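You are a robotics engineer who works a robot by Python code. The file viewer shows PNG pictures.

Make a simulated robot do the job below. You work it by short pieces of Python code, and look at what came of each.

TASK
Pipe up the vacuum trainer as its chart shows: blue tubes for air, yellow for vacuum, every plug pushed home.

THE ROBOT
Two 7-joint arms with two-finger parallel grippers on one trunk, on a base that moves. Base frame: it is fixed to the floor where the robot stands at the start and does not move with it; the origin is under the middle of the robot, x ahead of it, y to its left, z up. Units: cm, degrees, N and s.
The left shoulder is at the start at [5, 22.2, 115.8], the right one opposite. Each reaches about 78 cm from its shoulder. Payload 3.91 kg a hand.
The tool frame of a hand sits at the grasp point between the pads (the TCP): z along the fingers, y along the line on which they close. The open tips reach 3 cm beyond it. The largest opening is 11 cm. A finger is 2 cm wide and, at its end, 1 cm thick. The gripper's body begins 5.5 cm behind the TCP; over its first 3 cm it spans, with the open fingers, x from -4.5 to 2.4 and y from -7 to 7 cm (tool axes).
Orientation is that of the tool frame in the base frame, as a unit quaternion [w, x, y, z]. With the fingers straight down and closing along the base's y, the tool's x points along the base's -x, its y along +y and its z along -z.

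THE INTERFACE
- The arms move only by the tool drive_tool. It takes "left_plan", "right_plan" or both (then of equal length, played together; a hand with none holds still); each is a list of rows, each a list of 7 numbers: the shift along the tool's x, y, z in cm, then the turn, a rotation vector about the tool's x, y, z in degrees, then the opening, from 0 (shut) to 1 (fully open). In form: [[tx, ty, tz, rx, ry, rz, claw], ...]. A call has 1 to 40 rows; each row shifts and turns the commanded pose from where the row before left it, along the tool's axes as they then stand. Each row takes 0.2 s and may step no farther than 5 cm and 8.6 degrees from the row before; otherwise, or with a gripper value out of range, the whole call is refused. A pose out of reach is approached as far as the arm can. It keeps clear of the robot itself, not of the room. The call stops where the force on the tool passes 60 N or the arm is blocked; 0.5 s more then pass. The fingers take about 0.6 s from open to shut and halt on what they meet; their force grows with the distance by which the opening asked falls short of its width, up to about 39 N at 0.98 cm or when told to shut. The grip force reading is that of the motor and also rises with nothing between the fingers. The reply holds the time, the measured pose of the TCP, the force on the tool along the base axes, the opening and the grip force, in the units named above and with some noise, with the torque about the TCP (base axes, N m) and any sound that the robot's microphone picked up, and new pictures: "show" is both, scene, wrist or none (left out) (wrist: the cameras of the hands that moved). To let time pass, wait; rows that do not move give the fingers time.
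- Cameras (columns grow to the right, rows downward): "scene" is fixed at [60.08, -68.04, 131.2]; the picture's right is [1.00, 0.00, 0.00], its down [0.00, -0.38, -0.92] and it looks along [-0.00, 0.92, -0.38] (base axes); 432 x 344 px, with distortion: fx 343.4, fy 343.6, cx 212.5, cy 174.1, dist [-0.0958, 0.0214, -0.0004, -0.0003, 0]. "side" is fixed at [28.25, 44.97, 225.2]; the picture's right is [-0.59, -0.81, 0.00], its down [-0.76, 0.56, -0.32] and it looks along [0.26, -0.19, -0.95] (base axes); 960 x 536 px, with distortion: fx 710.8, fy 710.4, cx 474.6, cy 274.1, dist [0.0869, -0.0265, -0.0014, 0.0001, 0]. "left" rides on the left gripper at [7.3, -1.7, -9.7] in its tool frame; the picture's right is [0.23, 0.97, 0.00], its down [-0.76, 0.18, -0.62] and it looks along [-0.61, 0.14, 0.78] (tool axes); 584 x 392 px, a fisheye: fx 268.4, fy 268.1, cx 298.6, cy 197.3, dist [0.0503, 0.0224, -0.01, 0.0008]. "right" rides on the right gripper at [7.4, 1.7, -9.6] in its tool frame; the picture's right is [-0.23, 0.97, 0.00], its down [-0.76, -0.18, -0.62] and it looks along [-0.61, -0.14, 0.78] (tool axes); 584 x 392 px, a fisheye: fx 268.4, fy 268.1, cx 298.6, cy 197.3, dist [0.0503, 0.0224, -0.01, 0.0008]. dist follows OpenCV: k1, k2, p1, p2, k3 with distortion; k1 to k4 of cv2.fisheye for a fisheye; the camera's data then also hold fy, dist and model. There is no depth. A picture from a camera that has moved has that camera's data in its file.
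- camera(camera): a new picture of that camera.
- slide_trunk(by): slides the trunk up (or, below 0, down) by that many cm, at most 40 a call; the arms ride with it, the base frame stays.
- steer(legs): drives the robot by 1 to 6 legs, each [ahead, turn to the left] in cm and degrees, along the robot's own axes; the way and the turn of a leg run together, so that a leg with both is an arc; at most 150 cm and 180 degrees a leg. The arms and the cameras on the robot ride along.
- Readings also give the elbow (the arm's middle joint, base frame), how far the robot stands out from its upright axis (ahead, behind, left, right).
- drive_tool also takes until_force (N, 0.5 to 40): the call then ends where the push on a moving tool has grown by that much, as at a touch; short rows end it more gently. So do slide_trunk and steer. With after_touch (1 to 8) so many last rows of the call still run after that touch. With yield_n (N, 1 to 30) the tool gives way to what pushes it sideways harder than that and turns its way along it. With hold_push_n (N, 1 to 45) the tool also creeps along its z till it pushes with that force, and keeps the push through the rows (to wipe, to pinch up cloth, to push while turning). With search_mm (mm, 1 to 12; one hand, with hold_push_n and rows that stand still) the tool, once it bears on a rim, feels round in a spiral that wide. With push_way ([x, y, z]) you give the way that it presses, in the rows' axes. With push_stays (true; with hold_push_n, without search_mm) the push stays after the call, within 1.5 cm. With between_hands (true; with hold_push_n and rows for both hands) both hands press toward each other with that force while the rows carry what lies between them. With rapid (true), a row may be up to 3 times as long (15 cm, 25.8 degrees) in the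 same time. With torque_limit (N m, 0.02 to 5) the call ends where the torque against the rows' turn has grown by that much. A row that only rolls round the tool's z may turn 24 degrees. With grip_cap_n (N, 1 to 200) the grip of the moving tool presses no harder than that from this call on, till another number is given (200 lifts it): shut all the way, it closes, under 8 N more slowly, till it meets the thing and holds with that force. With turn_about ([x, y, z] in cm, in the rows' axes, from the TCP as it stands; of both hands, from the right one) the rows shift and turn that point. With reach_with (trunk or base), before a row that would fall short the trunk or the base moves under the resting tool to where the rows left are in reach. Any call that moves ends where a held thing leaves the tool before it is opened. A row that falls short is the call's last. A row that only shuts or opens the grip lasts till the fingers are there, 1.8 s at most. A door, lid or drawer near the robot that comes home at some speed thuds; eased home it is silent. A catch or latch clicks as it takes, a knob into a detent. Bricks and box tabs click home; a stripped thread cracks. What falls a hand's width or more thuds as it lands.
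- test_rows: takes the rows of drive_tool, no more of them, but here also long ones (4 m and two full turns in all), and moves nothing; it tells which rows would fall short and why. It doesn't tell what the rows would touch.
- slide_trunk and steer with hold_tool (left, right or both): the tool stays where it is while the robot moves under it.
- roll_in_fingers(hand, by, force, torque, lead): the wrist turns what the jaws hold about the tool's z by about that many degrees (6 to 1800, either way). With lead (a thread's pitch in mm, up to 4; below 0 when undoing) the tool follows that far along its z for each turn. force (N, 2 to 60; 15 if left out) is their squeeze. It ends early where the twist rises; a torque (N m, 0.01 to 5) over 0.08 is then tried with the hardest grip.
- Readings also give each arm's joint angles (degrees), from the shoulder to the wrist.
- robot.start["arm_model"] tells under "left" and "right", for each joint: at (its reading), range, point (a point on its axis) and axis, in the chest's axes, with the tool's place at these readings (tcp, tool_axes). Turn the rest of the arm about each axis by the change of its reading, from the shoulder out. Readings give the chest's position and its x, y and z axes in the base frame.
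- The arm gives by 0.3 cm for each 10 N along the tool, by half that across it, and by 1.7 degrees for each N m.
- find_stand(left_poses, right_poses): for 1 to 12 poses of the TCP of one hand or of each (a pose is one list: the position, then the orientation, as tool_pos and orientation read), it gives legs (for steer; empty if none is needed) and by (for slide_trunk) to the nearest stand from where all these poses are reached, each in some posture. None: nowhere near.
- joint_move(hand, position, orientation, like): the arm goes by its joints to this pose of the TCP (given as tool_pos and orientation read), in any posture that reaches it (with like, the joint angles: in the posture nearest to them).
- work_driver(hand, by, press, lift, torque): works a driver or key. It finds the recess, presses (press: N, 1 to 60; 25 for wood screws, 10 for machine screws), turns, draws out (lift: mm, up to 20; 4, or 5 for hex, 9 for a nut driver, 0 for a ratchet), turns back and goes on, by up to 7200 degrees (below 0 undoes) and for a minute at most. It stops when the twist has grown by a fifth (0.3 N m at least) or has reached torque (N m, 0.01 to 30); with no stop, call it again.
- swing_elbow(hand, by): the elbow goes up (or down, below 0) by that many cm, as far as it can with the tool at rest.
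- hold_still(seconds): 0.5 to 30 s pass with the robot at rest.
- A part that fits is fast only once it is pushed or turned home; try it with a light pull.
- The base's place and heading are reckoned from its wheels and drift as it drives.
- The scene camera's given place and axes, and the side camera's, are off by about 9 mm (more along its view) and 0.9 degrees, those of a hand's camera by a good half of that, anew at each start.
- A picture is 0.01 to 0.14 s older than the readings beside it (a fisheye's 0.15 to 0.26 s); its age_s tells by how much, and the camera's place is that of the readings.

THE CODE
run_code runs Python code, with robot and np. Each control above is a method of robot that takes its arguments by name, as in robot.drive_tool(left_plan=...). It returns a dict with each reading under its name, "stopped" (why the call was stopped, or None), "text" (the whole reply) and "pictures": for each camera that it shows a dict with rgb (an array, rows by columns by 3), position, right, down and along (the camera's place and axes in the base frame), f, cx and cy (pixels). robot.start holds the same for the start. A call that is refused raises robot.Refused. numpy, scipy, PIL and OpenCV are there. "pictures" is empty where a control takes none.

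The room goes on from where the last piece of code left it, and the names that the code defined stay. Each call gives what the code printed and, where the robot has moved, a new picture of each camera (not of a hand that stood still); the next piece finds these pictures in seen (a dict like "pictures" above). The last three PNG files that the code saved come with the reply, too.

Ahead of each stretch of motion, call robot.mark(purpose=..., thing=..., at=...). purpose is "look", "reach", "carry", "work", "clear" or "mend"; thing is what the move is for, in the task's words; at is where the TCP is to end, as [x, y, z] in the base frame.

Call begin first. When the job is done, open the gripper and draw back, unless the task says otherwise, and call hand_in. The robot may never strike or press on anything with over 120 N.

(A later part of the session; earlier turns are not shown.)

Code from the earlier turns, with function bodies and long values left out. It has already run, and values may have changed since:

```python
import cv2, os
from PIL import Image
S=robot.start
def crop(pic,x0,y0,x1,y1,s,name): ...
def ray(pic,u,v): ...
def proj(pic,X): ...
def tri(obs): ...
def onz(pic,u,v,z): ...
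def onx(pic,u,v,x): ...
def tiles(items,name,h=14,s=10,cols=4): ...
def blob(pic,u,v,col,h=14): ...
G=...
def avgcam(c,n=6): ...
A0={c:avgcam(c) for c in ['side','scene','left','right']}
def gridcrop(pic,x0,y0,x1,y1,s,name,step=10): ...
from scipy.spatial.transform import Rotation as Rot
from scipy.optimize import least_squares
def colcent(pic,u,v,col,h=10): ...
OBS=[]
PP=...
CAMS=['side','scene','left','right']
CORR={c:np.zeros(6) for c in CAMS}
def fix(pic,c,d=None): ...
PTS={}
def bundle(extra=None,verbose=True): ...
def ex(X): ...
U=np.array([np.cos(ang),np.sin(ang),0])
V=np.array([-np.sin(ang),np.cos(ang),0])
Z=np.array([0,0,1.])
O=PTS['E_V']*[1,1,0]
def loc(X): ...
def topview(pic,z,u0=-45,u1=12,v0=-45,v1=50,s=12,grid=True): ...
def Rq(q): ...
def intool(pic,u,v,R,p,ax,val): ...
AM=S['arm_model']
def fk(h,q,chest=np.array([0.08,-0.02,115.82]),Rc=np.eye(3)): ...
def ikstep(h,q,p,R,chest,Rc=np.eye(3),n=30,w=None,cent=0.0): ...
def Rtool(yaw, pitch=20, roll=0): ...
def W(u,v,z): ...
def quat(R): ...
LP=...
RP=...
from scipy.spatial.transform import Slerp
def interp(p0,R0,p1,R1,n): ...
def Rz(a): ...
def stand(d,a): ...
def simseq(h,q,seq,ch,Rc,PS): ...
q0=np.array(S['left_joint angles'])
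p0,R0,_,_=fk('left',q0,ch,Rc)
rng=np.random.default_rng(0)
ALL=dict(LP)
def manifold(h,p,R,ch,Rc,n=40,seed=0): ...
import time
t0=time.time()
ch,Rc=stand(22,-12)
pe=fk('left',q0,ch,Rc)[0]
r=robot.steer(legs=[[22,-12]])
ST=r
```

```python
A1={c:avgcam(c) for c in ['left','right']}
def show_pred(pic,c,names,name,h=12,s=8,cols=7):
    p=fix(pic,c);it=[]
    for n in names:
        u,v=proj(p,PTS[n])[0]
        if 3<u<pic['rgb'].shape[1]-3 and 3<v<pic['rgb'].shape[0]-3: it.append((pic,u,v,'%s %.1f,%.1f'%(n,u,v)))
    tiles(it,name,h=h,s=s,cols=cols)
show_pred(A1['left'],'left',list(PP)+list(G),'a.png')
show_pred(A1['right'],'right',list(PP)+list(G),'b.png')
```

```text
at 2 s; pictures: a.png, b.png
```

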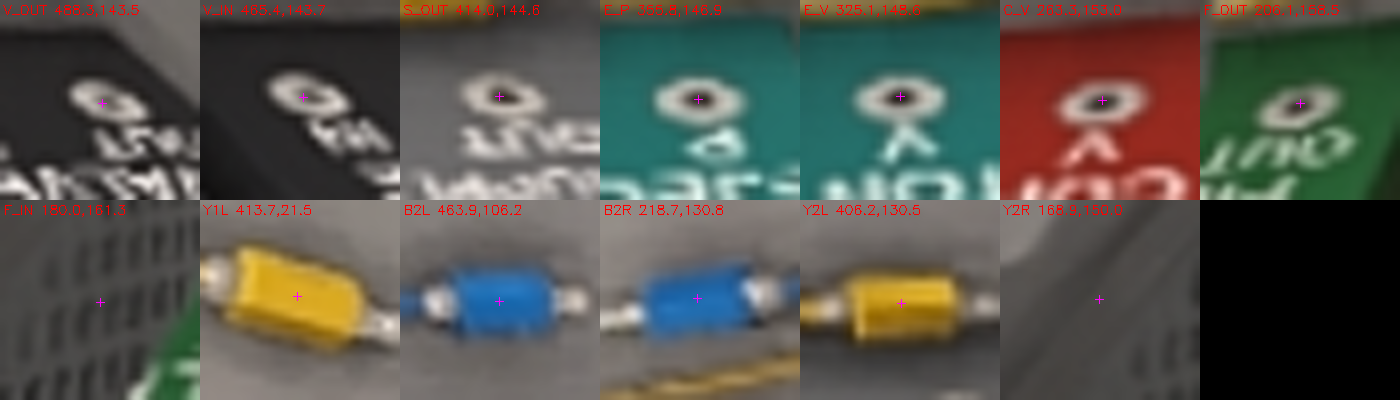

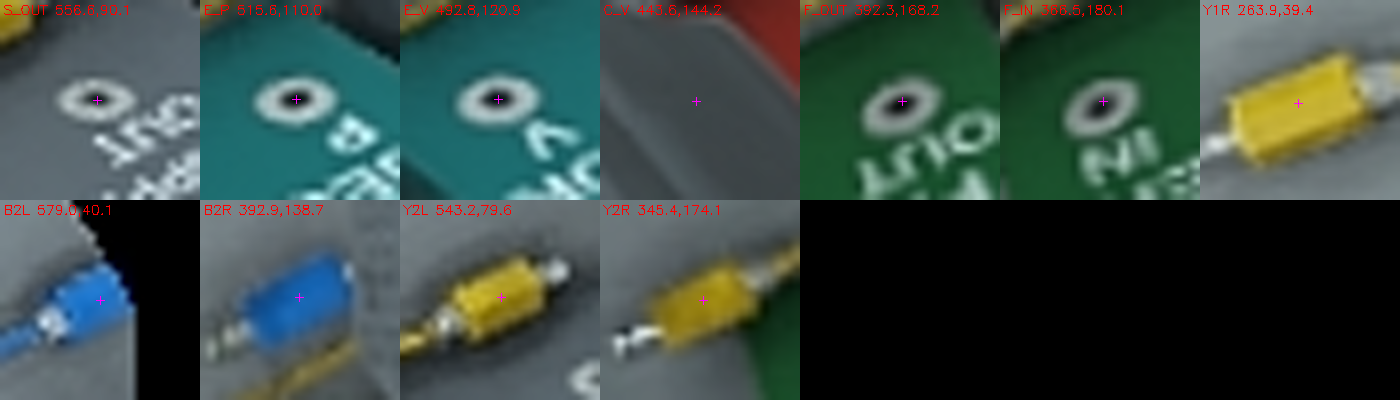

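```python
def ringfit(pic,c,X,rng_=0.9,ret=False):
    p=fix(pic,c);s=20;h=2.2
    a=np.arange(-h,h+1e-6,1/s);AA,BB=np.meshgrid(a,a)
    Q=X-AA[...,None]*V-BB[...,None]*Z
    uv=proj(p,Q.reshape(-1,3)).reshape(*AA.shape,2).astype(np.float32)
    im=cv2.remap(pic['rgb'],uv[...,0],uv[...,1],cv2.INTER_CUBIC)
    g=im.min(2).astype(np.float32)
    k=np.arange(-1.25,1.25+1e-6,1/s);rr=np.hypot(*np.meshgrid(k,k))
    T=cv2.GaussianBlur(((rr<.97)&(rr>.43)).astype(np.float32),(0,0),2)
    m=cv2.matchTemplate(g,T,cv2.TM_CCOEFF_NORMED)
    c0=(m.shape[0]-1)/2;yy,xx=np.indices(m.shape);m[np.hypot(yy-c0,xx-c0)>rng_*s]=-1
    iy,ix=np.unravel_index(m.argmax(),m.shape)
    def sub(a,b,c): return 0 if min(a,c)<=-1 else .5*(a-c)/(a-2*b+c)
    fx=ix+sub(m[iy,ix-1],m[iy,ix],m[iy,ix+1]);fy=iy+sub(m[iy-1,ix],m[iy,ix],m[iy+1,ix])
    Xn=X-(fx-c0)/s*V-(fy-c0)/s*Z
    out=(proj(p,Xn)[0],float(m.max()),Xn)
    return out+(im,) if ret else out
def addports(pic,c,names,sig=.4,thr=.75):
    for n in names:
        uv,sc,Xn=ringfit(pic,c,PTS[n]);print(c,n,uv.round(1),round(sc,2),'dv,dz',((Xn-PTS[n])@V).round(2),(Xn-PTS[n])[2].round(2))
        if sc>thr: OBS.append((pic,c,n,uv[0],uv[1],sig))
addports(A1['left'],'left',['V_OUT','V_IN','S_OUT','E_P','E_V','C_V','F_OUT'])
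addports(A1['right'],'right',['S_OUT','E_P','E_V','F_OUT','F_IN'])
for c,ns in (('left',['Y1L','B2L','B2R','Y2L']),('right',['Y1R','Y2L','Y2R'])):
    for n in ns:
        u,v=proj(fix(A1[c],c),PTS[n])[0];uu,vv=colcent(A1[c],u,v,n[0],h=15);OBS.append((A1[c],c,n,uu,vv,.7))
OLD={id(A0[c]) for c in CAMS}
DR=np.zeros(3)
def drift(p,d=None):
    d=DR if d is None else d
    R=Rz(d[2]);q=dict(p);c0=np.array([21.7,-2.4,0])
    q['position']=R@(p['position']-c0)+c0+[d[0],d[1],0]
    for k in ('right','down','along'): q[k]=R@p[k]
    return q
POSE={}
def bundle(extra=None,verbose=True,show=None):
    global DR,U,V,O
    names=sorted({o[2] for o in OBS if sum(p[2]==o[2] for p in OBS)>1})
    X0=[PTS[n] if n in PTS else tri([(fix(o[0],o[1]),o[3],o[4]) for o in OBS if o[2]==n])[0] for n in names]
    groups={}
    for o in OBS:
        if o[2] in names: groups.setdefault(id(o[0]),[]).append(o)
    hk=[k for k,g in groups.items() if g[0][1] in('left','right')]
    nX=3*len(names)
    x0=np.r_[np.concatenate([CORR[c] for c in CAMS]),DR,np.ravel(X0),np.zeros(6*len(hk))]
    def f(x):
        r=[];X=dict(zip(names,x[27:27+nX].reshape(-1,3)));J=dict(zip(hk,x[27+nX:].reshape(-1,6)))
        for k,g in groups.items():
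            c=g[0][1];i=CAMS.index(c);p=fix(g[0][0],c,x[6*i:6*i+6]+(J[k] if k in J else 0))
            if k in OLD or i<2: p=drift(p,x[24:27])
            uv=proj(p,[X[o[2]] for o in g])
            r.append(((uv-np.array([[o[3],o[4]] for o in g]))/np.array([o[5] for o in g])[:,None]).ravel())
        for i,c in enumerate(CAMS):
            s=np.array([.55,.55,.9,.55,.55,.55])*(1 if i<2 else .55)
            r.append(x[6*i:6*i+6]/s)
        r.append(x[24:27]/[.3,.3,.3])
        r.append((x[27+nX:].reshape(-1,6)/[.04,.04,.04,.07,.07,.07]).ravel())
        if extra: r.append(extra(X,x))
        return np.concatenate(r)
    s=least_squares(f,x0,loss='soft_l1',f_scale=2,max_nfev=25)
    for i,c in enumerate(CAMS): CORR[c]=s.x[6*i:6*i+6]
    DR=s.x[24:27]
    for n,X in zip(names,s.x[27:27+nX].reshape(-1,3)): PTS[n]=X
    cov=np.linalg.inv(s.jac.T@s.jac);sd=np.sqrt(np.diag(cov))
    ang=np.arctan2(PTS['F_IN'][0]-PTS['V_OUT'][0],PTS['V_OUT'][1]-PTS['F_IN'][1])
    U=np.array([np.cos(ang),np.sin(ang),0]);V=np.array([-np.sin(ang),np.cos(ang),0]);O=PTS['E_V']*[1,1,0]
    if verbose:
        print('rms',np.sqrt(np.mean(s.fun**2)).round(2),'drift',DR.round(2),'ang',np.degrees(ang).round(2))
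        for i,c in enumerate(CAMS): print(c,CORR[c].round(2),sd[6*i:6*i+6].round(2))
        for j,n in enumerate(names):
            if (show and n in show) or (not show and (n in PP or n in G)): print(n,PTS[n].round(2),loc(PTS[n]).round(2),sd[27+3*j:30+3*j].round(2))
    return s
def ex(X,x):
    z=[X[n][2] for n in G if n in X];P=np.array([X[n] for n in PP])
    d=P[-1]-P[0];d=d/np.linalg.norm(d);nrm=np.cross(d,Z)
    return np.r_[(z-np.mean(z))/.06,(P[:,2]-P[:,2].mean())/.03,((P-P.mean(0))@nrm)/.03]
t0=time.time();s=bundle(ex);print(time.time()-t0)
def Fx(pic,c): return drift(fix(pic,c)) if (c in('side','scene') or id(pic) in OLD) else fix(pic,c)
Image.fromarray(topview(Fx(A1['left'],'left'),PTS['B2L'][2],-12,3,14,38,s=50)).save('a.png')
Image.fromarray(topview(Fx(A1['left'],'left'),PTS['B2L'][2],-10,3,-30,-6,s=50)).save('b.png')
```

```text
left V_OUT [489.1 143.4] 0.84 dv,dz 0.26 -0.05
left V_IN [466.2 143.6] 0.86 dv,dz 0.23 -0.03
left S_OUT [414.4 144.7] 0.78 dv,dz 0.09 0.03
left E_P [355.9 147. ] 0.88 dv,dz 0.01 0.06
left E_V [325.1 148.8] 0.88 dv,dz 0.0 0.08
left C_V [263.3 153.4] 0.92 dv,dz 0.02 0.17
left F_OUT [205.8 159.1] 0.89 dv,dz 0.01 0.24
right S_OUT [556.6  90. ] 0.84 dv,dz 0.03 -0.05
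right E_P [515.5 110. ] 0.92 dv,dz -0.02 0.01
right E_V [492.8 121. ] 0.93 dv,dz -0.03 0.03
right F_OUT [392.1 168.8] 0.93 dv,dz -0.1 0.16
right F_IN [366.2 181. ] 0.93 dv,dz -0.11 0.22
rms 0.34 drift [ 0.04 -0.11  0.12] ang 6.55
side [-0.18  0.52 -0.14 -0.35 -0.61  0.5 ] [0.5  0.53 0.64 0.22 0.23 0.21]
scene [-0.16 -0.05  0.59  0.74 -0.36  0.12] [0.41 0.38 0.54 0.13 0.22 0.28]
left [ 0.22 -0.18  0.51  0.31 -0.06 -0.17] [0.27 0.26 0.33 0.2  0.18 0.17]
right [-0.41  0.51 -0.15 -0.46 -0.04  0.27] [0.28 0.29 0.33 0.23 0.19 0.18]
B1L [42.31 52.64 85.09] [-33.48  37.09  85.09] [0.37 0.45 0.44]
B1R [50.02  1.65 85.1 ] [-31.63 -14.44  85.1 ] [0.31 0.28 0.44]
B2L [69.42 48.79 85.09] [-6.98 30.18 85.09] [0.4  0.44 0.44]
B2R [78.08 -2.06 85.1 ] [ -4.18 -21.33  85.1 ] [0.37 0.3  0.44]
C_V [81.18  7.56 88.81] [  0.   -12.12  88.81] [0.36 0.29 0.42]
E_P [79.11 25.6  88.81] [ 0.    6.03 88.81] [0.37 0.33 0.42]
E_V [79.8  19.61 88.81] [ 0.    0.   88.81] [0.36 0.31 0.42]
F_IN [ 83.25 -10.42  88.81] [  0.01 -30.22  88.81] [0.36 0.29 0.42]
F_OUT [82.56 -4.41 88.82] [  0.   -24.17  88.82] [0.36 0.29 0.42]
S_OUT [77.73 37.58 88.81] [ 0.   18.1  88.81] [0.38 0.38 0.42]
V_IN [76.36 49.59 88.82] [ 0.01 30.19 88.82] [0.4  0.44 0.43]
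V_OUT [75.67 55.62 88.81] [ 0.01 36.25 88.81] [0.41 0.47 0.43]
Y1L [54.83 33.92 85.09] [-23.17  17.07  85.09] [0.34 0.36 0.44]
Y1R [ 49.77 -17.43  85.09] [-34.06 -33.36  85.09] [0.31 0.3  0.44]
Y2L [76.39 36.8  85.08] [-1.42 17.47 85.08] [0.4  0.38 0.44]
Y2R [ 82.49 -14.39  85.09] [ -1.2  -34.08  85.09] [0.39 0.32 0.44]
1.9451045989990234
at 2 s; pictures: a.png, b.png
```

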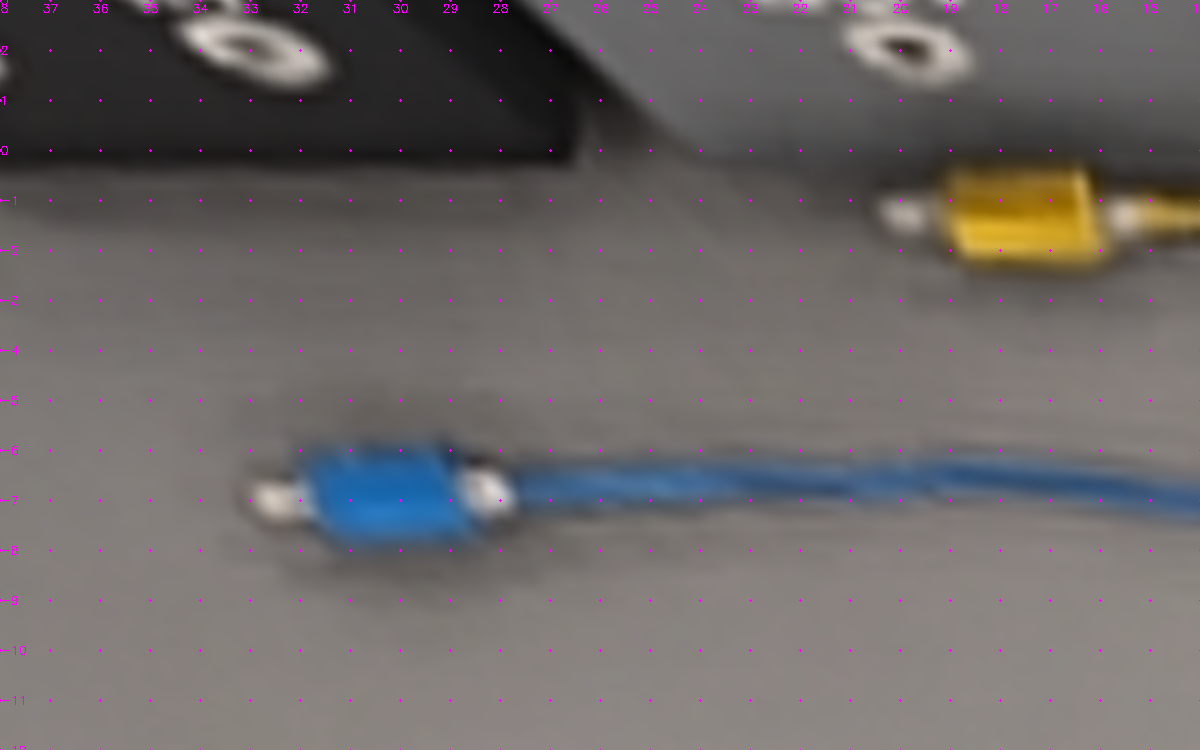

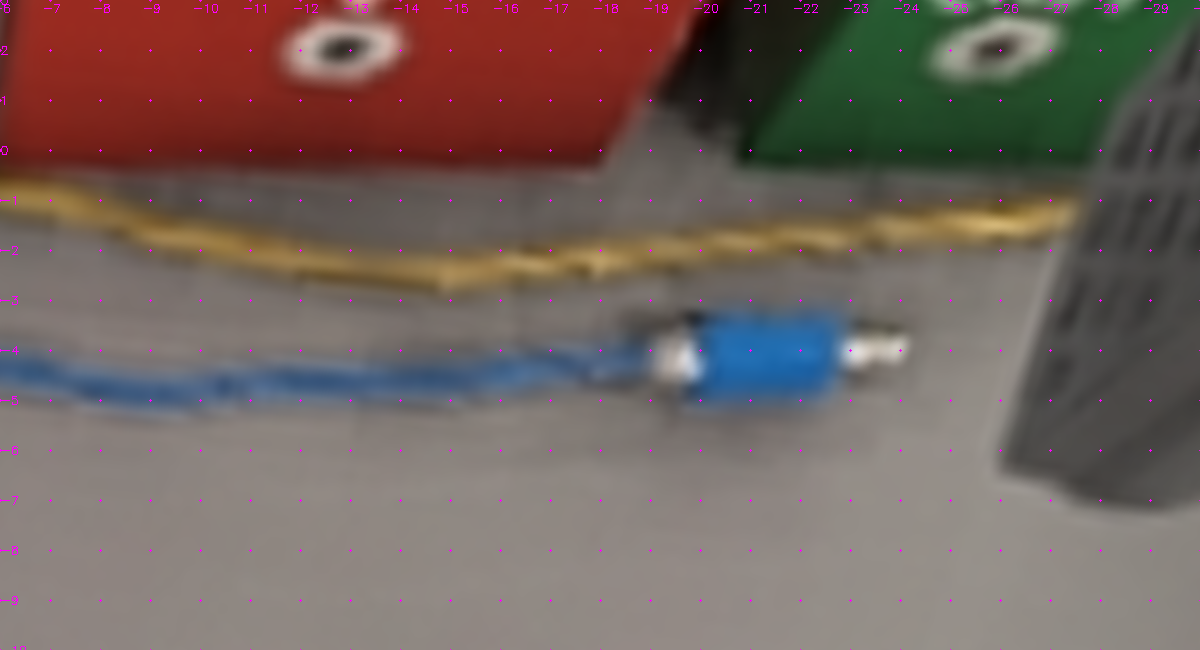

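```python
from scipy.interpolate import CubicSpline, PchipInterpolator
from scipy.spatial.transform import RotationSpline
LAST=ST;CMD={};OPEN={'left':1.0,'right':1.0}
def meas(h,r=None):
    r=r or LAST;return np.array(r[h+'_tool_pos'],float),Rq(r[h+'_orientation'])
for h in ('left','right'): CMD[h]=meas(h)
def mkpath(h,wps,step=3.2,rstep=7.0,n=None,start=None,ease=True):
    # wps: (p,R,opening); a smooth path through them, eased at both ends
    p0,R0=start or CMD[h]
    P=np.array([p0]+[w[0] for w in wps]);Rs=[R0]+[w[1] for w in wps];Op=[OPEN[h]]+[w[2] for w in wps]
    d=[max(np.linalg.norm(P[i+1]-P[i])/step,np.degrees(Rot.from_matrix(Rs[i].T@Rs[i+1]).magnitude())/rstep,.3) for i in range(len(wps))]
    T=np.r_[0,np.cumsum(d)]
    sp=PchipInterpolator(T,P);sr=Slerp(T,Rot.from_matrix(Rs))
    N=n or int(np.ceil(T[-1]*(1.0)+ (1.5 if ease else 0)))
    while True:
        w=np.ones(N)
        if ease and N>=4: w[0]=w[-1]=.4;w[1]=w[-2]=.8
        t=np.clip(np.cumsum(w)/w.sum()*T[-1],0,T[-1])
        rows=[];p,R=p0,R0
        for ti in t:
            pn,Rn=sp(ti),sr(ti).as_matrix()
            rows.append([*map(float,R.T@(pn-p)),*map(float,Rot.from_matrix(R.T@Rn).as_rotvec(degrees=True)),float(np.clip(np.interp(ti,T,Op),0,1))]);p,R=pn,Rn
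        a=np.array(rows)
        if n or (np.linalg.norm(a[:,:3],axis=1).max()<4.9 and np.linalg.norm(a[:,3:6],axis=1).max()<8.5): return rows
        N+=1
def apply_rows(pR,rows):
    p,R=pR
    for r in rows: p=p+R@np.array(r[:3]);R=R@Rot.from_rotvec(r[3:6],degrees=True).as_matrix()
    return p,R
def brief(r,h):
    p,R=meas(h,r);f=np.array(r[h+'_contact_force']);
    dp=p-CMD[h][0];da=np.degrees(Rot.from_matrix(R@CMD[h][1].T).as_rotvec())
    print(h,'t',r['t'],'stop',r['stopped'],'| tcp',loc(p).round(2),'err',np.array([dp@U,dp@V,dp[2]]).round(2),da.round(1),'| F',np.array([f@U,f@V,f[2]]).round(1),'M',r[h+'_moment'],'open',r[h+'_opening'],'grip',r[h+'_grip_force'])
    print('   q',r[h+'_joint angles'],'elbow',loc(r[h+'_elbow']).round(0),'chest',r['chest position'])
    extra=[l for l in r['text'].split('\n') if l.split(':')[0] not in ST.keys() or l.split(':')[0] in ('stopped',)]
    if extra: print('   ',extra)
def drive(left=None,right=None,**kw):
    global LAST
    a={}
    if left is not None: a['left_plan']=left
    if right is not None: a['right_plan']=right
    r=robot.drive_tool(**a,**kw);LAST=r
    for h,rows in (('left',left),('right',right)):
        if rows is None: continue
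        CMD[h]=apply_rows(CMD[h],rows);OPEN[h]=rows[-1][6]
        brief(r,h)
        p,R=meas(h,r)
        if r['stopped'] or 'hold_push_n' in kw or np.linalg.norm(p-CMD[h][0])>.6: CMD[h]=(p,R)
    return r
def mark(purpose,thing,p): robot.mark(purpose=purpose,thing=thing,at=[round(float(x),1) for x in p])
ZP=PTS['B2L'][2]
GOFF=2.35   # plug axis lies this far beyond the TCP along the fingers
def grasp_pose(C,yaw,pitch=20,roll=0,back=.3):
    R=Rtool(yaw,pitch,roll);n=np.cos(np.radians(yaw))*U+np.sin(np.radians(yaw))*V
    return C-back*n-GOFF*R[:,2],R
pg,Rg=grasp_pose(PTS['B2L'],92)
pre=pg-8*Rg[:,2]-1.5*U
rows=mkpath('left',[(W(-14,17,108),Rtool(55,13),.6),(pre,Rg,.42)])
print(len(rows),loc(pg),loc(pre))
print(robot.test_rows(left_plan=rows)['text'])
CH=np.array(ST['chest position']);RC=np.array(ST['chest axes']).T
def simrows(h,rows,q=None):
    q=np.array(LAST[h+'_joint angles'] if q is None else q);pR=CMD[h];ch=np.array(LAST['chest position'])
    for i,r in enumerate(rows):
        pR=apply_rows(pR,[r]);q,e=ikstep(h,q,*pR,ch,RC)
        if i%3==2 or i==len(rows)-1: print(i,loc(pR[0]).round(0),q.round(0),loc(fk(h,q,ch,RC)[2][3]).round(0),round(e,3))
simrows('left',rows)
```

```text
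18 [-6.939 29.075 87.301] [-8.344 26.34  94.818]
every row is in reach
2 [-17.   1. 123.] [-14. 133.  41. 101. 132. -99.  50.] [-36.  22. 136.] 0.0
5 [-16.   6. 118.] [ -8. 123.  31. 109. 122. -96.  67.] [-37.  26. 133.] 0.0
8 [-15.  12. 113.] [ -1. 113.  18. 114. 108. -96.  83.] [-38.  29. 128.] 0.0
11 [-14.  18. 107.] [ 10. 102.   2. 114.  92. -98.  98.] [-39.  32. 122.] 0.0
14 [-11.  23. 100.] [ -4.  99.   3. 105.  82. -93. 111.] [-37.  32. 120.] 0.0
17 [-8. 26. 95.] [-32. 107.  12.  92.  86. -79. 121.] [-34.  29. 122.] 0.0
at 2 s; pictures: scene, side
```

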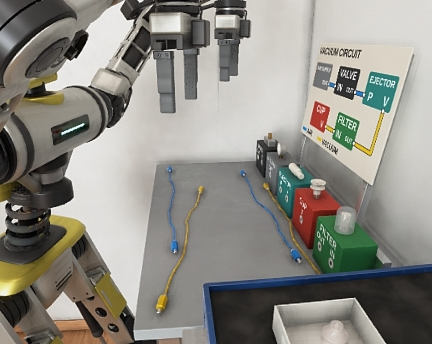

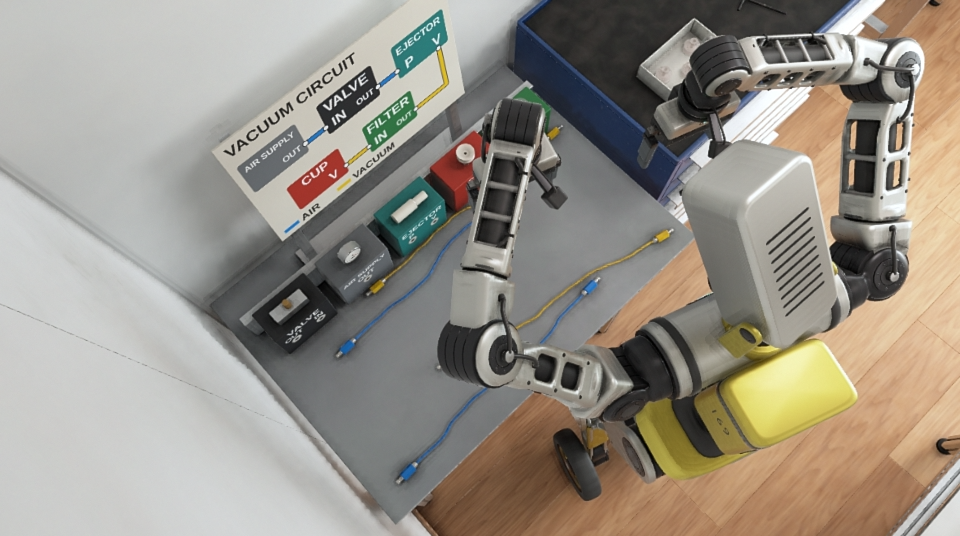

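```python
mark('reach','far blue tube, left plug',pg)
r=drive(left=rows)
def shot(c,n=4):
    p=avgcam(c,n);return p
A2=shot('left')
def up(pic,name,s=2,box=None):
    im=pic['rgb'] if box is None else pic['rgb'][box[1]:box[3],box[0]:box[2]]
    Image.fromarray(cv2.resize(im[::-1,::-1],None,fx=s,fy=s,interpolation=cv2.INTER_CUBIC)).save(name)
up(A2,'a.png')
show_pred(A2,'left',list(PP)+list(G),'b.png',h=25,s=5)
```

```text
left t 6.2 stop None | tcp [-8.08 26.27 94.86] err [ 0.26 -0.07  0.04] [-0.2 -0.1  0.1] | F [ 0.6 -0.5  0.6] M [-0.04, -0.01, -0.02] open 4.6 grip 0.1
   q [-32.8, 108.3, 11.8, 91.7, 87.6, -77.6, 121.3] elbow [-33.  29. 123.] chest [21.74, -2.41, 115.78]
    ["left joints allow a turn about the tool's z of: [290.0, -50.0]"]
at 6 s; pictures: scene, left, side, a.png, b.png
```

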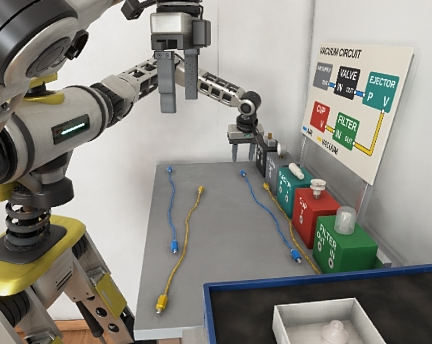

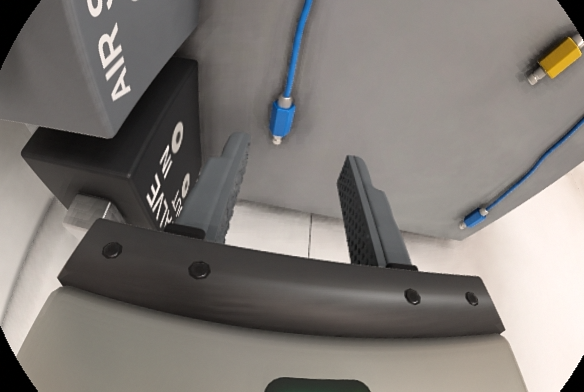

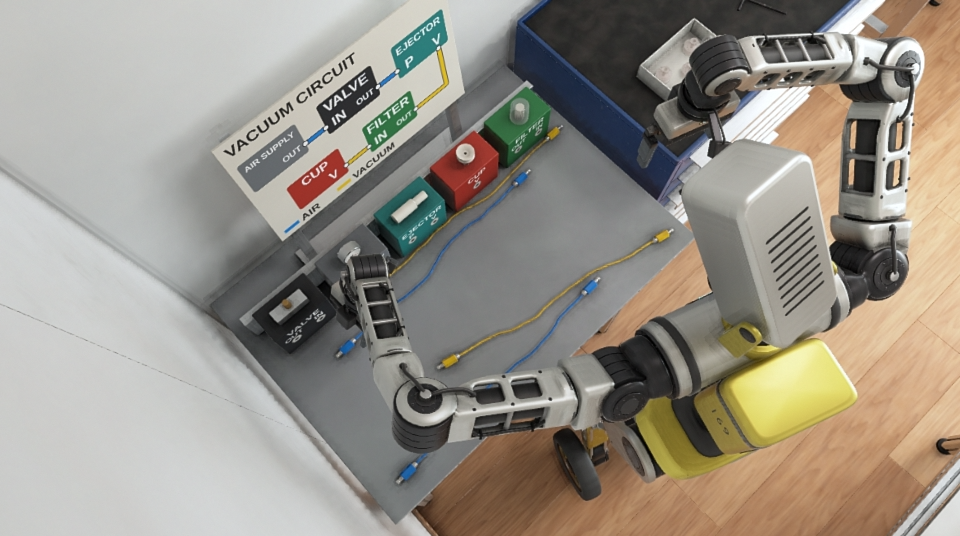

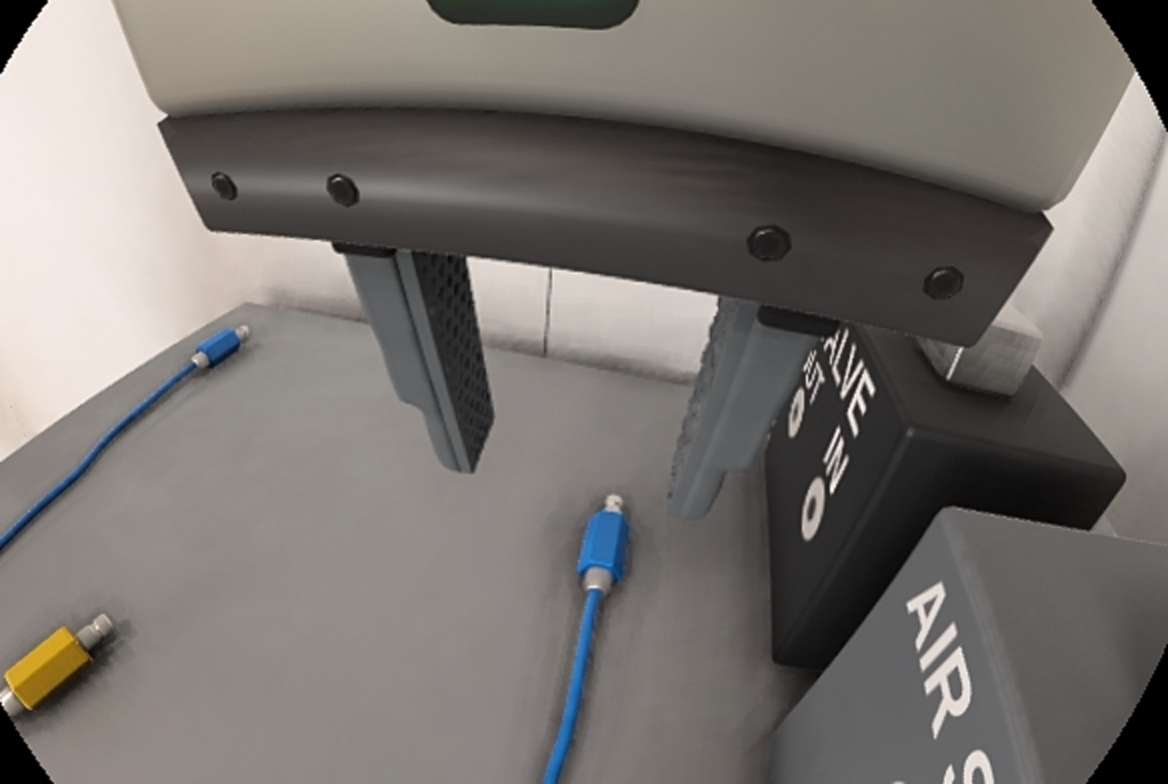

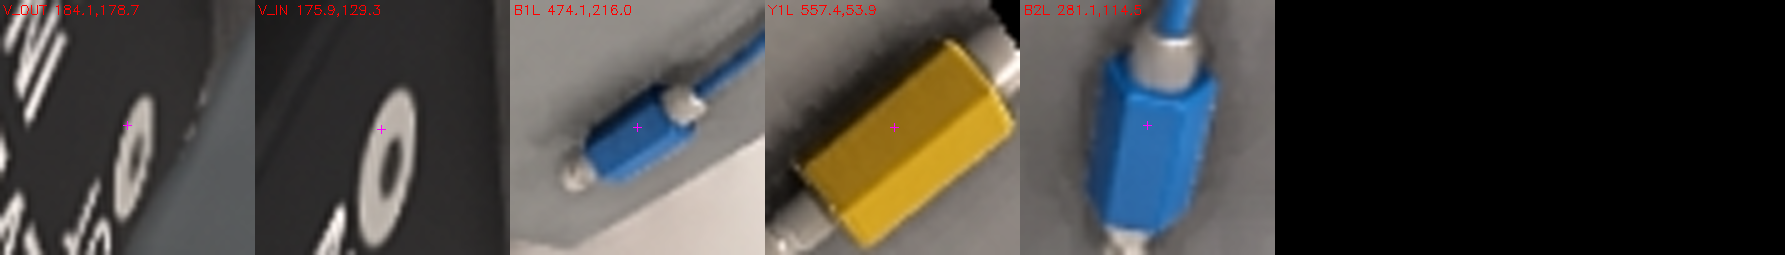

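```python
addports(A2,'left',['V_OUT','V_IN'],sig=.5,thr=.7)
def colcent2(pic,u,v,col,h,k):
    im=pic['rgb'].astype(float);u0,v0=int(round(u)),int(round(v))
    im=cv2.copyMakeBorder(im,h,h,h,h,cv2.BORDER_CONSTANT)
    c=im[v0:v0+2*h+1,u0:u0+2*h+1]
    s=(c[...,2]-c[...,0]) if col=='B' else (0.5*(c[...,0]+c[...,1])-c[...,2])
    s=cv2.resize(s,None,fx=4,fy=4,interpolation=cv2.INTER_CUBIC)
    m=(s>.45*np.percentile(s,97)).astype(np.uint8)
    m=cv2.morphologyEx(m,cv2.MORPH_OPEN,cv2.getStructuringElement(cv2.MORPH_ELLIPSE,(4*k+1,4*k+1)))
    n,l,st,ce=cv2.connectedComponentsWithStats(m)
    i=1+np.argmin(np.hypot(ce[1:,0]-4*h,ce[1:,1]-4*h))
    hull=cv2.convexHull(np.argwhere(l==i)[:,::-1].astype(np.float32));M=cv2.moments(hull)
    return u0-h+(M['m10']/M['m00']+.5)/4-.5, v0-h+(M['m01']/M['m00']+.5)/4-.5
for n,h,k in (('B2L',30,10),('B1L',18,5),('Y1L',34,8)):
    u,v=proj(fix(A2,'left'),PTS[n])[0];uu,vv=colcent2(A2,u,v,n[0],h,k);print(n,u,v,uu,vv);OBS.append((A2,'left',n,uu,vv,1.2))
s=bundle(ex)
def overlay(pic,c,polys,box,s,name,flip=False):
    p=Fx(pic,c);x0,y0,x1,y1=box
    im=cv2.resize(pic['rgb'][y0:y1,x0:x1],None,fx=s,fy=s,interpolation=cv2.INTER_CUBIC).copy()
    for P,col in polys:
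        uv=(proj(p,P)-[x0,y0]+.5)*s
        cv2.polylines(im,[(uv*16).astype(np.int32)],False,col,1,cv2.LINE_AA,4)
    Image.fromarray(im[::-1,::-1] if flip else im).save(name)
def padpolys(p,R,op):
    return [(p+np.array([[1,sg*op/2,0],[1,sg*op/2,3],[-1,sg*op/2,3],[-1,sg*op/2,0]])@R.T,(255,0,0)) for sg in (1,-1)]
def plugpolys(C,n,up_=Z,rc=.92,L=3.0,ph=0,nl=1.4):
    n=n/np.linalg.norm(n);l=np.cross(up_,n);l/=np.linalg.norm(l);w=np.cross(n,l);out=[]
    a=np.radians(np.arange(0,361,60)+ph);ring=rc*(np.outer(np.cos(a),l)+np.outer(np.sin(a),w))
    for e in (-L/2,L/2): out.append((C+e*n+ring,(255,255,0)))
    for k in range(6): out.append((np.array([C-L/2*n+ring[k],C+L/2*n+ring[k]]),(255,255,0)))
    a=np.radians(np.arange(0,361,20));ring=.42*(np.outer(np.cos(a),l)+np.outer(np.sin(a),w))
    out.append((C+(L/2+nl)*n+ring,(0,255,0)))
    return out
def nv(yaw): return np.cos(np.radians(yaw))*U+np.sin(np.radians(yaw))*V
p,R=meas('left')
overlay(A2,'left',padpolys(p,R,4.6)+plugpolys(PTS['B2L'],nv(92)),(205,80,385,215),7,'a.png')
overlay(A2,'left',plugpolys(PTS['Y1L'],nv(77)),(500,20,584,100),10,'b.png')
```

```text
left V_OUT [185.1 184.3] 0.76 dv,dz 0.9 0.0
left V_IN [177.4 137.2] 0.84 dv,dz 0.85 -0.05
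B2L 281.06738841329394 114.52653047068867 281.3906420445691 120.52588339566776
B1L 474.0695131337497 216.01344493033744 473.6658523567088 219.13983549570264
Y1L 557.4235031103404 53.907160208115016 560.8781399169301 57.66415752278222
rms 0.37 drift [ 0.2  -0.16  0.14] ang 6.55
side [-0.1   0.52  0.14 -0.41 -0.6   0.51] [0.49 0.53 0.4  0.21 0.2  0.19]
scene [-0.46 -0.38  1.15  0.79 -0.35  0.05] [0.38 0.33 0.43 0.13 0.2  0.28]
left [ 0.27 -0.32  0.29  0.15 -0.02 -0.14] [0.14 0.23 0.21 0.16 0.17 0.15]
right [-0.3   0.47 -0.33 -0.48  0.04  0.3 ] [0.2  0.28 0.26 0.22 0.19 0.16]
B1L [42.27 52.52 85.54] [-33.26  36.89  85.54] [0.14 0.14 0.31]
B1R [49.94  1.8  85.55] [-31.42 -14.37  85.55] [0.15 0.14 0.32]
B2L [69.26 48.71 85.55] [-6.88 30.03 85.55] [0.13 0.15 0.32]
B2R [77.84 -1.87 85.56] [ -4.13 -21.2   85.56] [0.18 0.18 0.32]
C_V [80.9  7.7 89.3] [  0.   -12.04  89.3 ] [0.14 0.15 0.31]
E_P [78.84 25.62 89.31] [ 0.    6.   89.31] [0.12 0.13 0.31]
E_V [79.52 19.66 89.31] [ 0.    0.   89.31] [0.12 0.13 0.31]
F_IN [ 82.96 -10.17  89.3 ] [  0.01 -30.04  89.3 ] [0.18 0.18 0.31]
F_OUT [82.27 -4.19 89.31] [  0.   -24.01  89.31] [0.16 0.16 0.31]
S_OUT [77.47 37.53 89.31] [ 0.   17.99 89.31] [0.12 0.14 0.31]
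V_IN [76.1  49.51 89.31] [-0.   30.04 89.31] [0.13 0.15 0.31]
V_OUT [75.42 55.46 89.31] [ 0.01 36.03 89.31] [0.13 0.17 0.31]
Y1L [54.74 33.82 85.54] [-23.01  16.9   85.54] [0.11 0.1  0.31]
Y1R [ 49.7  -17.15  85.54] [-33.83 -33.17  85.54] [0.19 0.18 0.32]
Y2L [76.16 36.77 85.54] [-1.38 17.38 85.54] [0.15 0.15 0.32]
Y2R [ 82.23 -14.13  85.55] [ -1.17 -33.88  85.55] [0.23 0.21 0.32]
at 6 s; pictures: a.png, b.png
```

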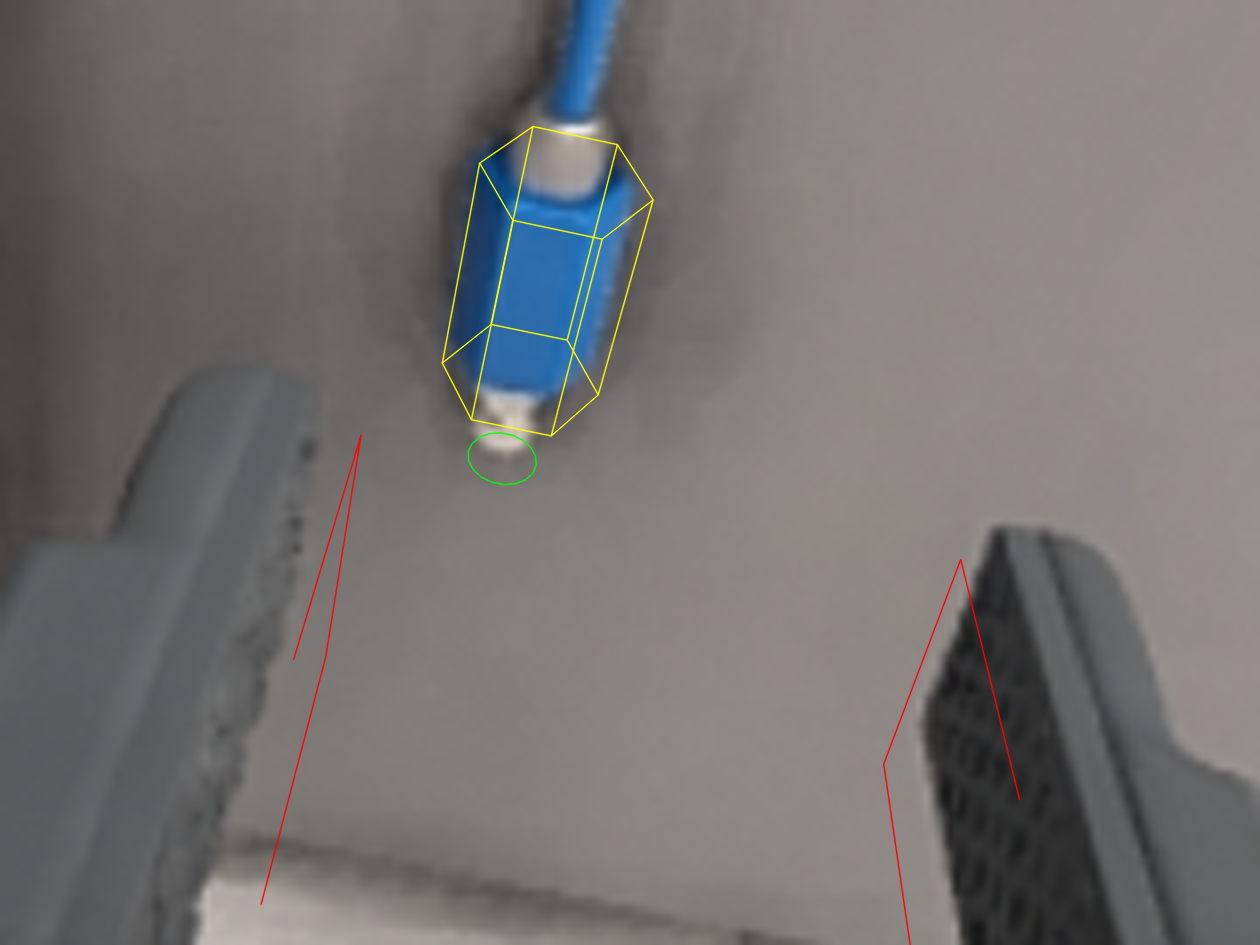

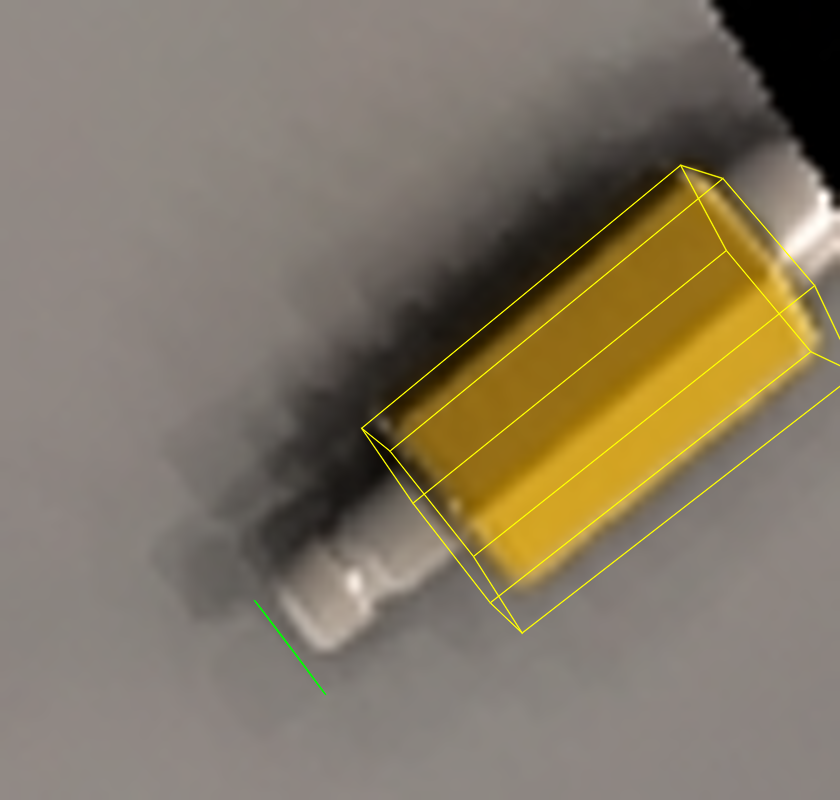

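```python
def multi(items,name,s=9,step=5):
    ims=[]
    for pic,x0,y0,x1,y1 in items:
        gridcrop(pic,x0,y0,x1,y1,s,'t.png',step=step);ims.append(np.array(Image.open('t.png')))
    os.remove('t.png')
    Image.fromarray(np.hstack(ims)).save(name)
multi([(A1['left'],170,115,210,165),(A1['left'],375,155,415,205),(A2,225,120,265,170),(A2,325,145,365,195)],'a.png')
multi([(A0['right'],190,145,230,195),(A0['right'],390,103,430,153),(A1['right'],190,145,230,195),(A1['right'],390,103,430,153)],'b.png')
for i in range(4):
    q=robot.camera(camera='left')['pictures']['left'];print(q['position'],q['along'],q['right'])
print(p,R, R.T@(A2['position']-p), R.T@A2['along'],R.T@A2['right'])
```

```text
[ 72.05  34.93 101.55] [-0.263  0.806 -0.53 ] [-0.931 -0.356 -0.08 ]
[ 72.05  34.93 101.55] [-0.263  0.806 -0.53 ] [-0.931 -0.356 -0.08 ]
[ 72.05  34.93 101.55] [-0.263  0.806 -0.53 ] [-0.931 -0.356 -0.08 ]
[ 72.05  34.93 101.55] [-0.263  0.806 -0.53 ] [-0.931 -0.356 -0.08 ]
[68.77 44.78 94.86] [[ 0.142 -0.989 -0.05 ]
 [-0.93  -0.15   0.334]
 [-0.338 -0.    -0.941]] [ 7.366 -1.765 -9.755] [-0.608  0.139  0.782] [0.226 0.974 0.003]
at 6 s; pictures: a.png, b.png
```

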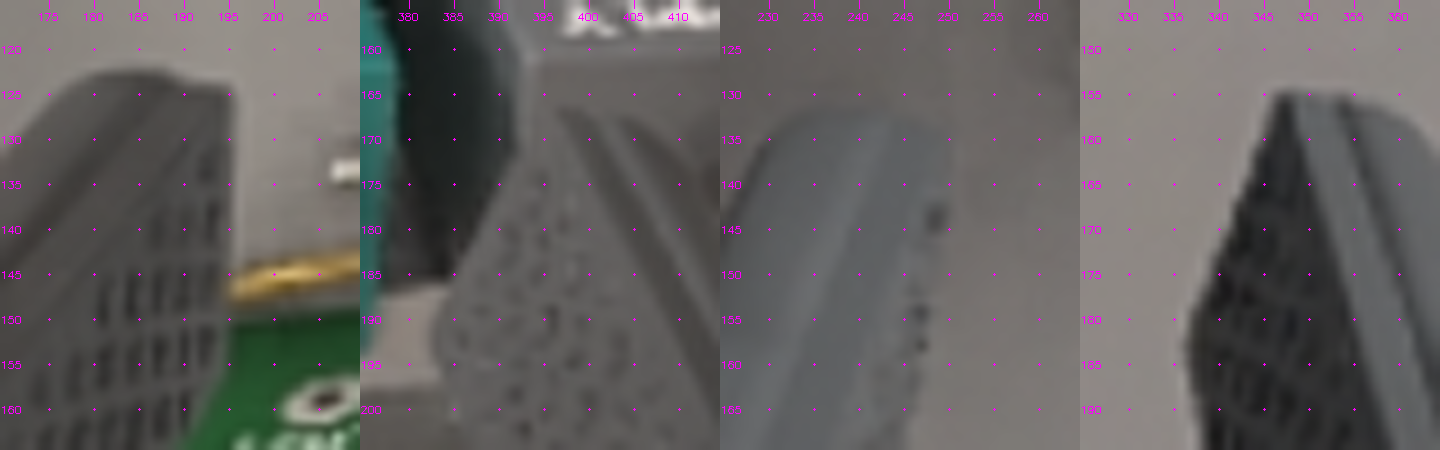

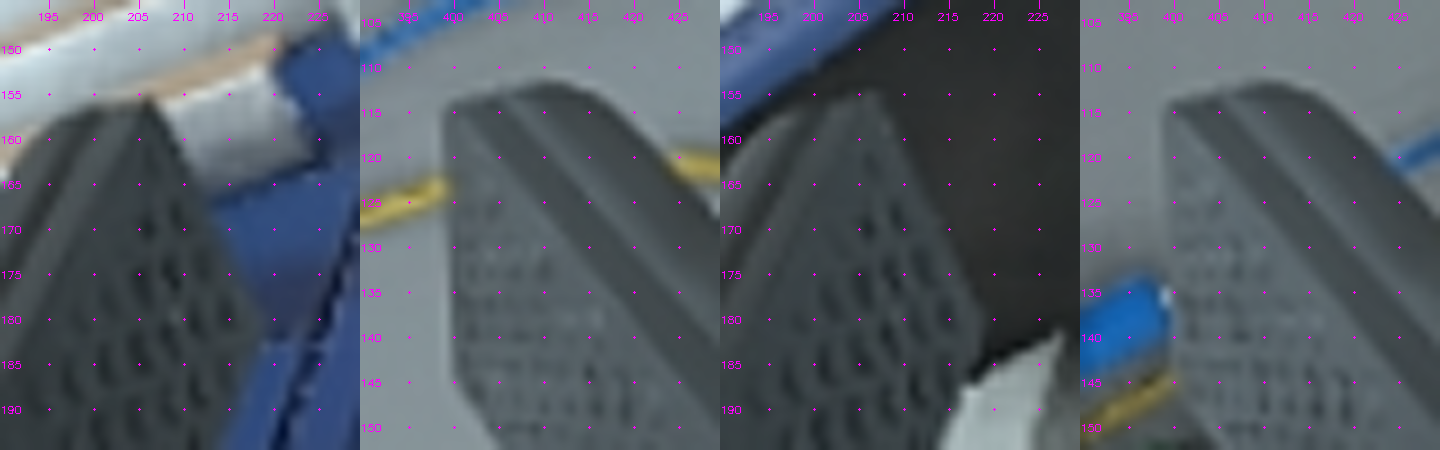

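```python
def toolcam(pic,r,h):
    p,R=meas(h,r);q=dict(pic);q['position']=R.T@(pic['position']-p)
    for k in('right','down','along'): q[k]=R.T@pic[k]
    return q
TC={}
for h in('left','right'):
    qs=[toolcam(A0[h],S,h),toolcam(A1[h],ST,h)]+([toolcam(A2,LAST,h)] if h=='left' else [])
    print([ (q['position'].round(2),q['along'].round(3)) for q in qs])
    q=dict(qs[0])
    for k in('position','right','down','along'): q[k]=np.mean([a[k] for a in qs],0)
    TC[h]=q
FO={'left':[(1,-1,10.97,195.7,124.2),(-1,-1,10.97,195,155),(1,1,10.97,394.5,166),(-1,1,10.97,382.3,191.5),(1,-1,4.6,250.5,133.3),(1,1,4.6,346.5,154.6),(-1,1,4.6,336,182)],
'right':[(1,-1,11.01,206.5,155),(-1,-1,11.01,219,181),(1,1,11.01,398.8,114),(-1,1,11.01,400,145)]}
for h in FO:
    for sx,sy,op,u,v in FO[h]:
        o,d=ray(fix(TC[h],h),u,v);print(h,sx,sy,op,(o+d*(3-o[2])/d[2]).round(2))
```

```text
[(array([ 7.36, -1.77, -9.56]), array([-0.609,  0.139,  0.781])), (array([ 7.2 , -1.58, -9.63]), array([-0.609,  0.139,  0.781])), (array([ 7.37, -1.77, -9.75]), array([-0.608,  0.139,  0.782]))]
[(array([ 7.49,  1.97, -9.59]), array([-0.608, -0.14 ,  0.782])), (array([ 7.48,  1.91, -9.62]), array([-0.607, -0.141,  0.782]))]
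left 1 -1 10.97 [ 1.37 -5.42  3.  ]
left -1 -1 10.97 [-0.47 -5.42  3.  ]
left 1 1 10.97 [1.33 5.35 3.  ]
left -1 1 10.97 [-0.48  5.39  3.  ]
left 1 -1 4.6 [ 1.4  -2.56  3.  ]
left 1 1 4.6 [1.33 2.5  3.  ]
left -1 1 4.6 [-0.49  2.49  3.  ]
right 1 -1 11.01 [ 1.31 -5.26  3.  ]
right -1 -1 11.01 [-0.61 -5.26  3.  ]
right 1 1 11.01 [1.32 5.72 3.  ]
right -1 1 11.01 [-0.61  5.73  3.  ]
at 6 s; pictures: none, as the robot has not moved
```

```python
r=robot.hold_still(seconds=0.5);LAST=r;brief(r,'left')
A2b=shot('left');print(A2b['position'],A2['position'],A2b['along'],A2['along'],A2b['age_s'])
multi([(A2,225,100,305,170),(A2b,225,100,305,170)],'a.png')
multi([(A2,325,145,365,195),(A2b,325,145,365,195),(seen['left'],325,145,365,195)],'b.png')
```

```text
left t 6.7 stop None | tcp [-7.83 26.18 94.86] err [ 0.25 -0.07  0.04] [-0.2 -0.  -0.1] | F [-0.7 -0.3  0.2] M [-0.01, -0.02, 0.01] open 4.6 grip 0.1
   q [-32.7, 108.3, 11.8, 91.8, 87.6, -77.6, 121.3] elbow [-33.  29. 123.] chest [21.74, -2.42, 115.78]
    ['left_mean force: [0.58, -0.04, -0.23]', 'right_mean force: [-0.12, -0.34, 0.16]']
[ 72.03  34.92 101.55] [ 72.05  34.93 101.55] [-0.262  0.807 -0.53 ] [-0.263  0.806 -0.53 ] 0.184
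at 7 s; pictures: scene, side, a.png, b.png
```

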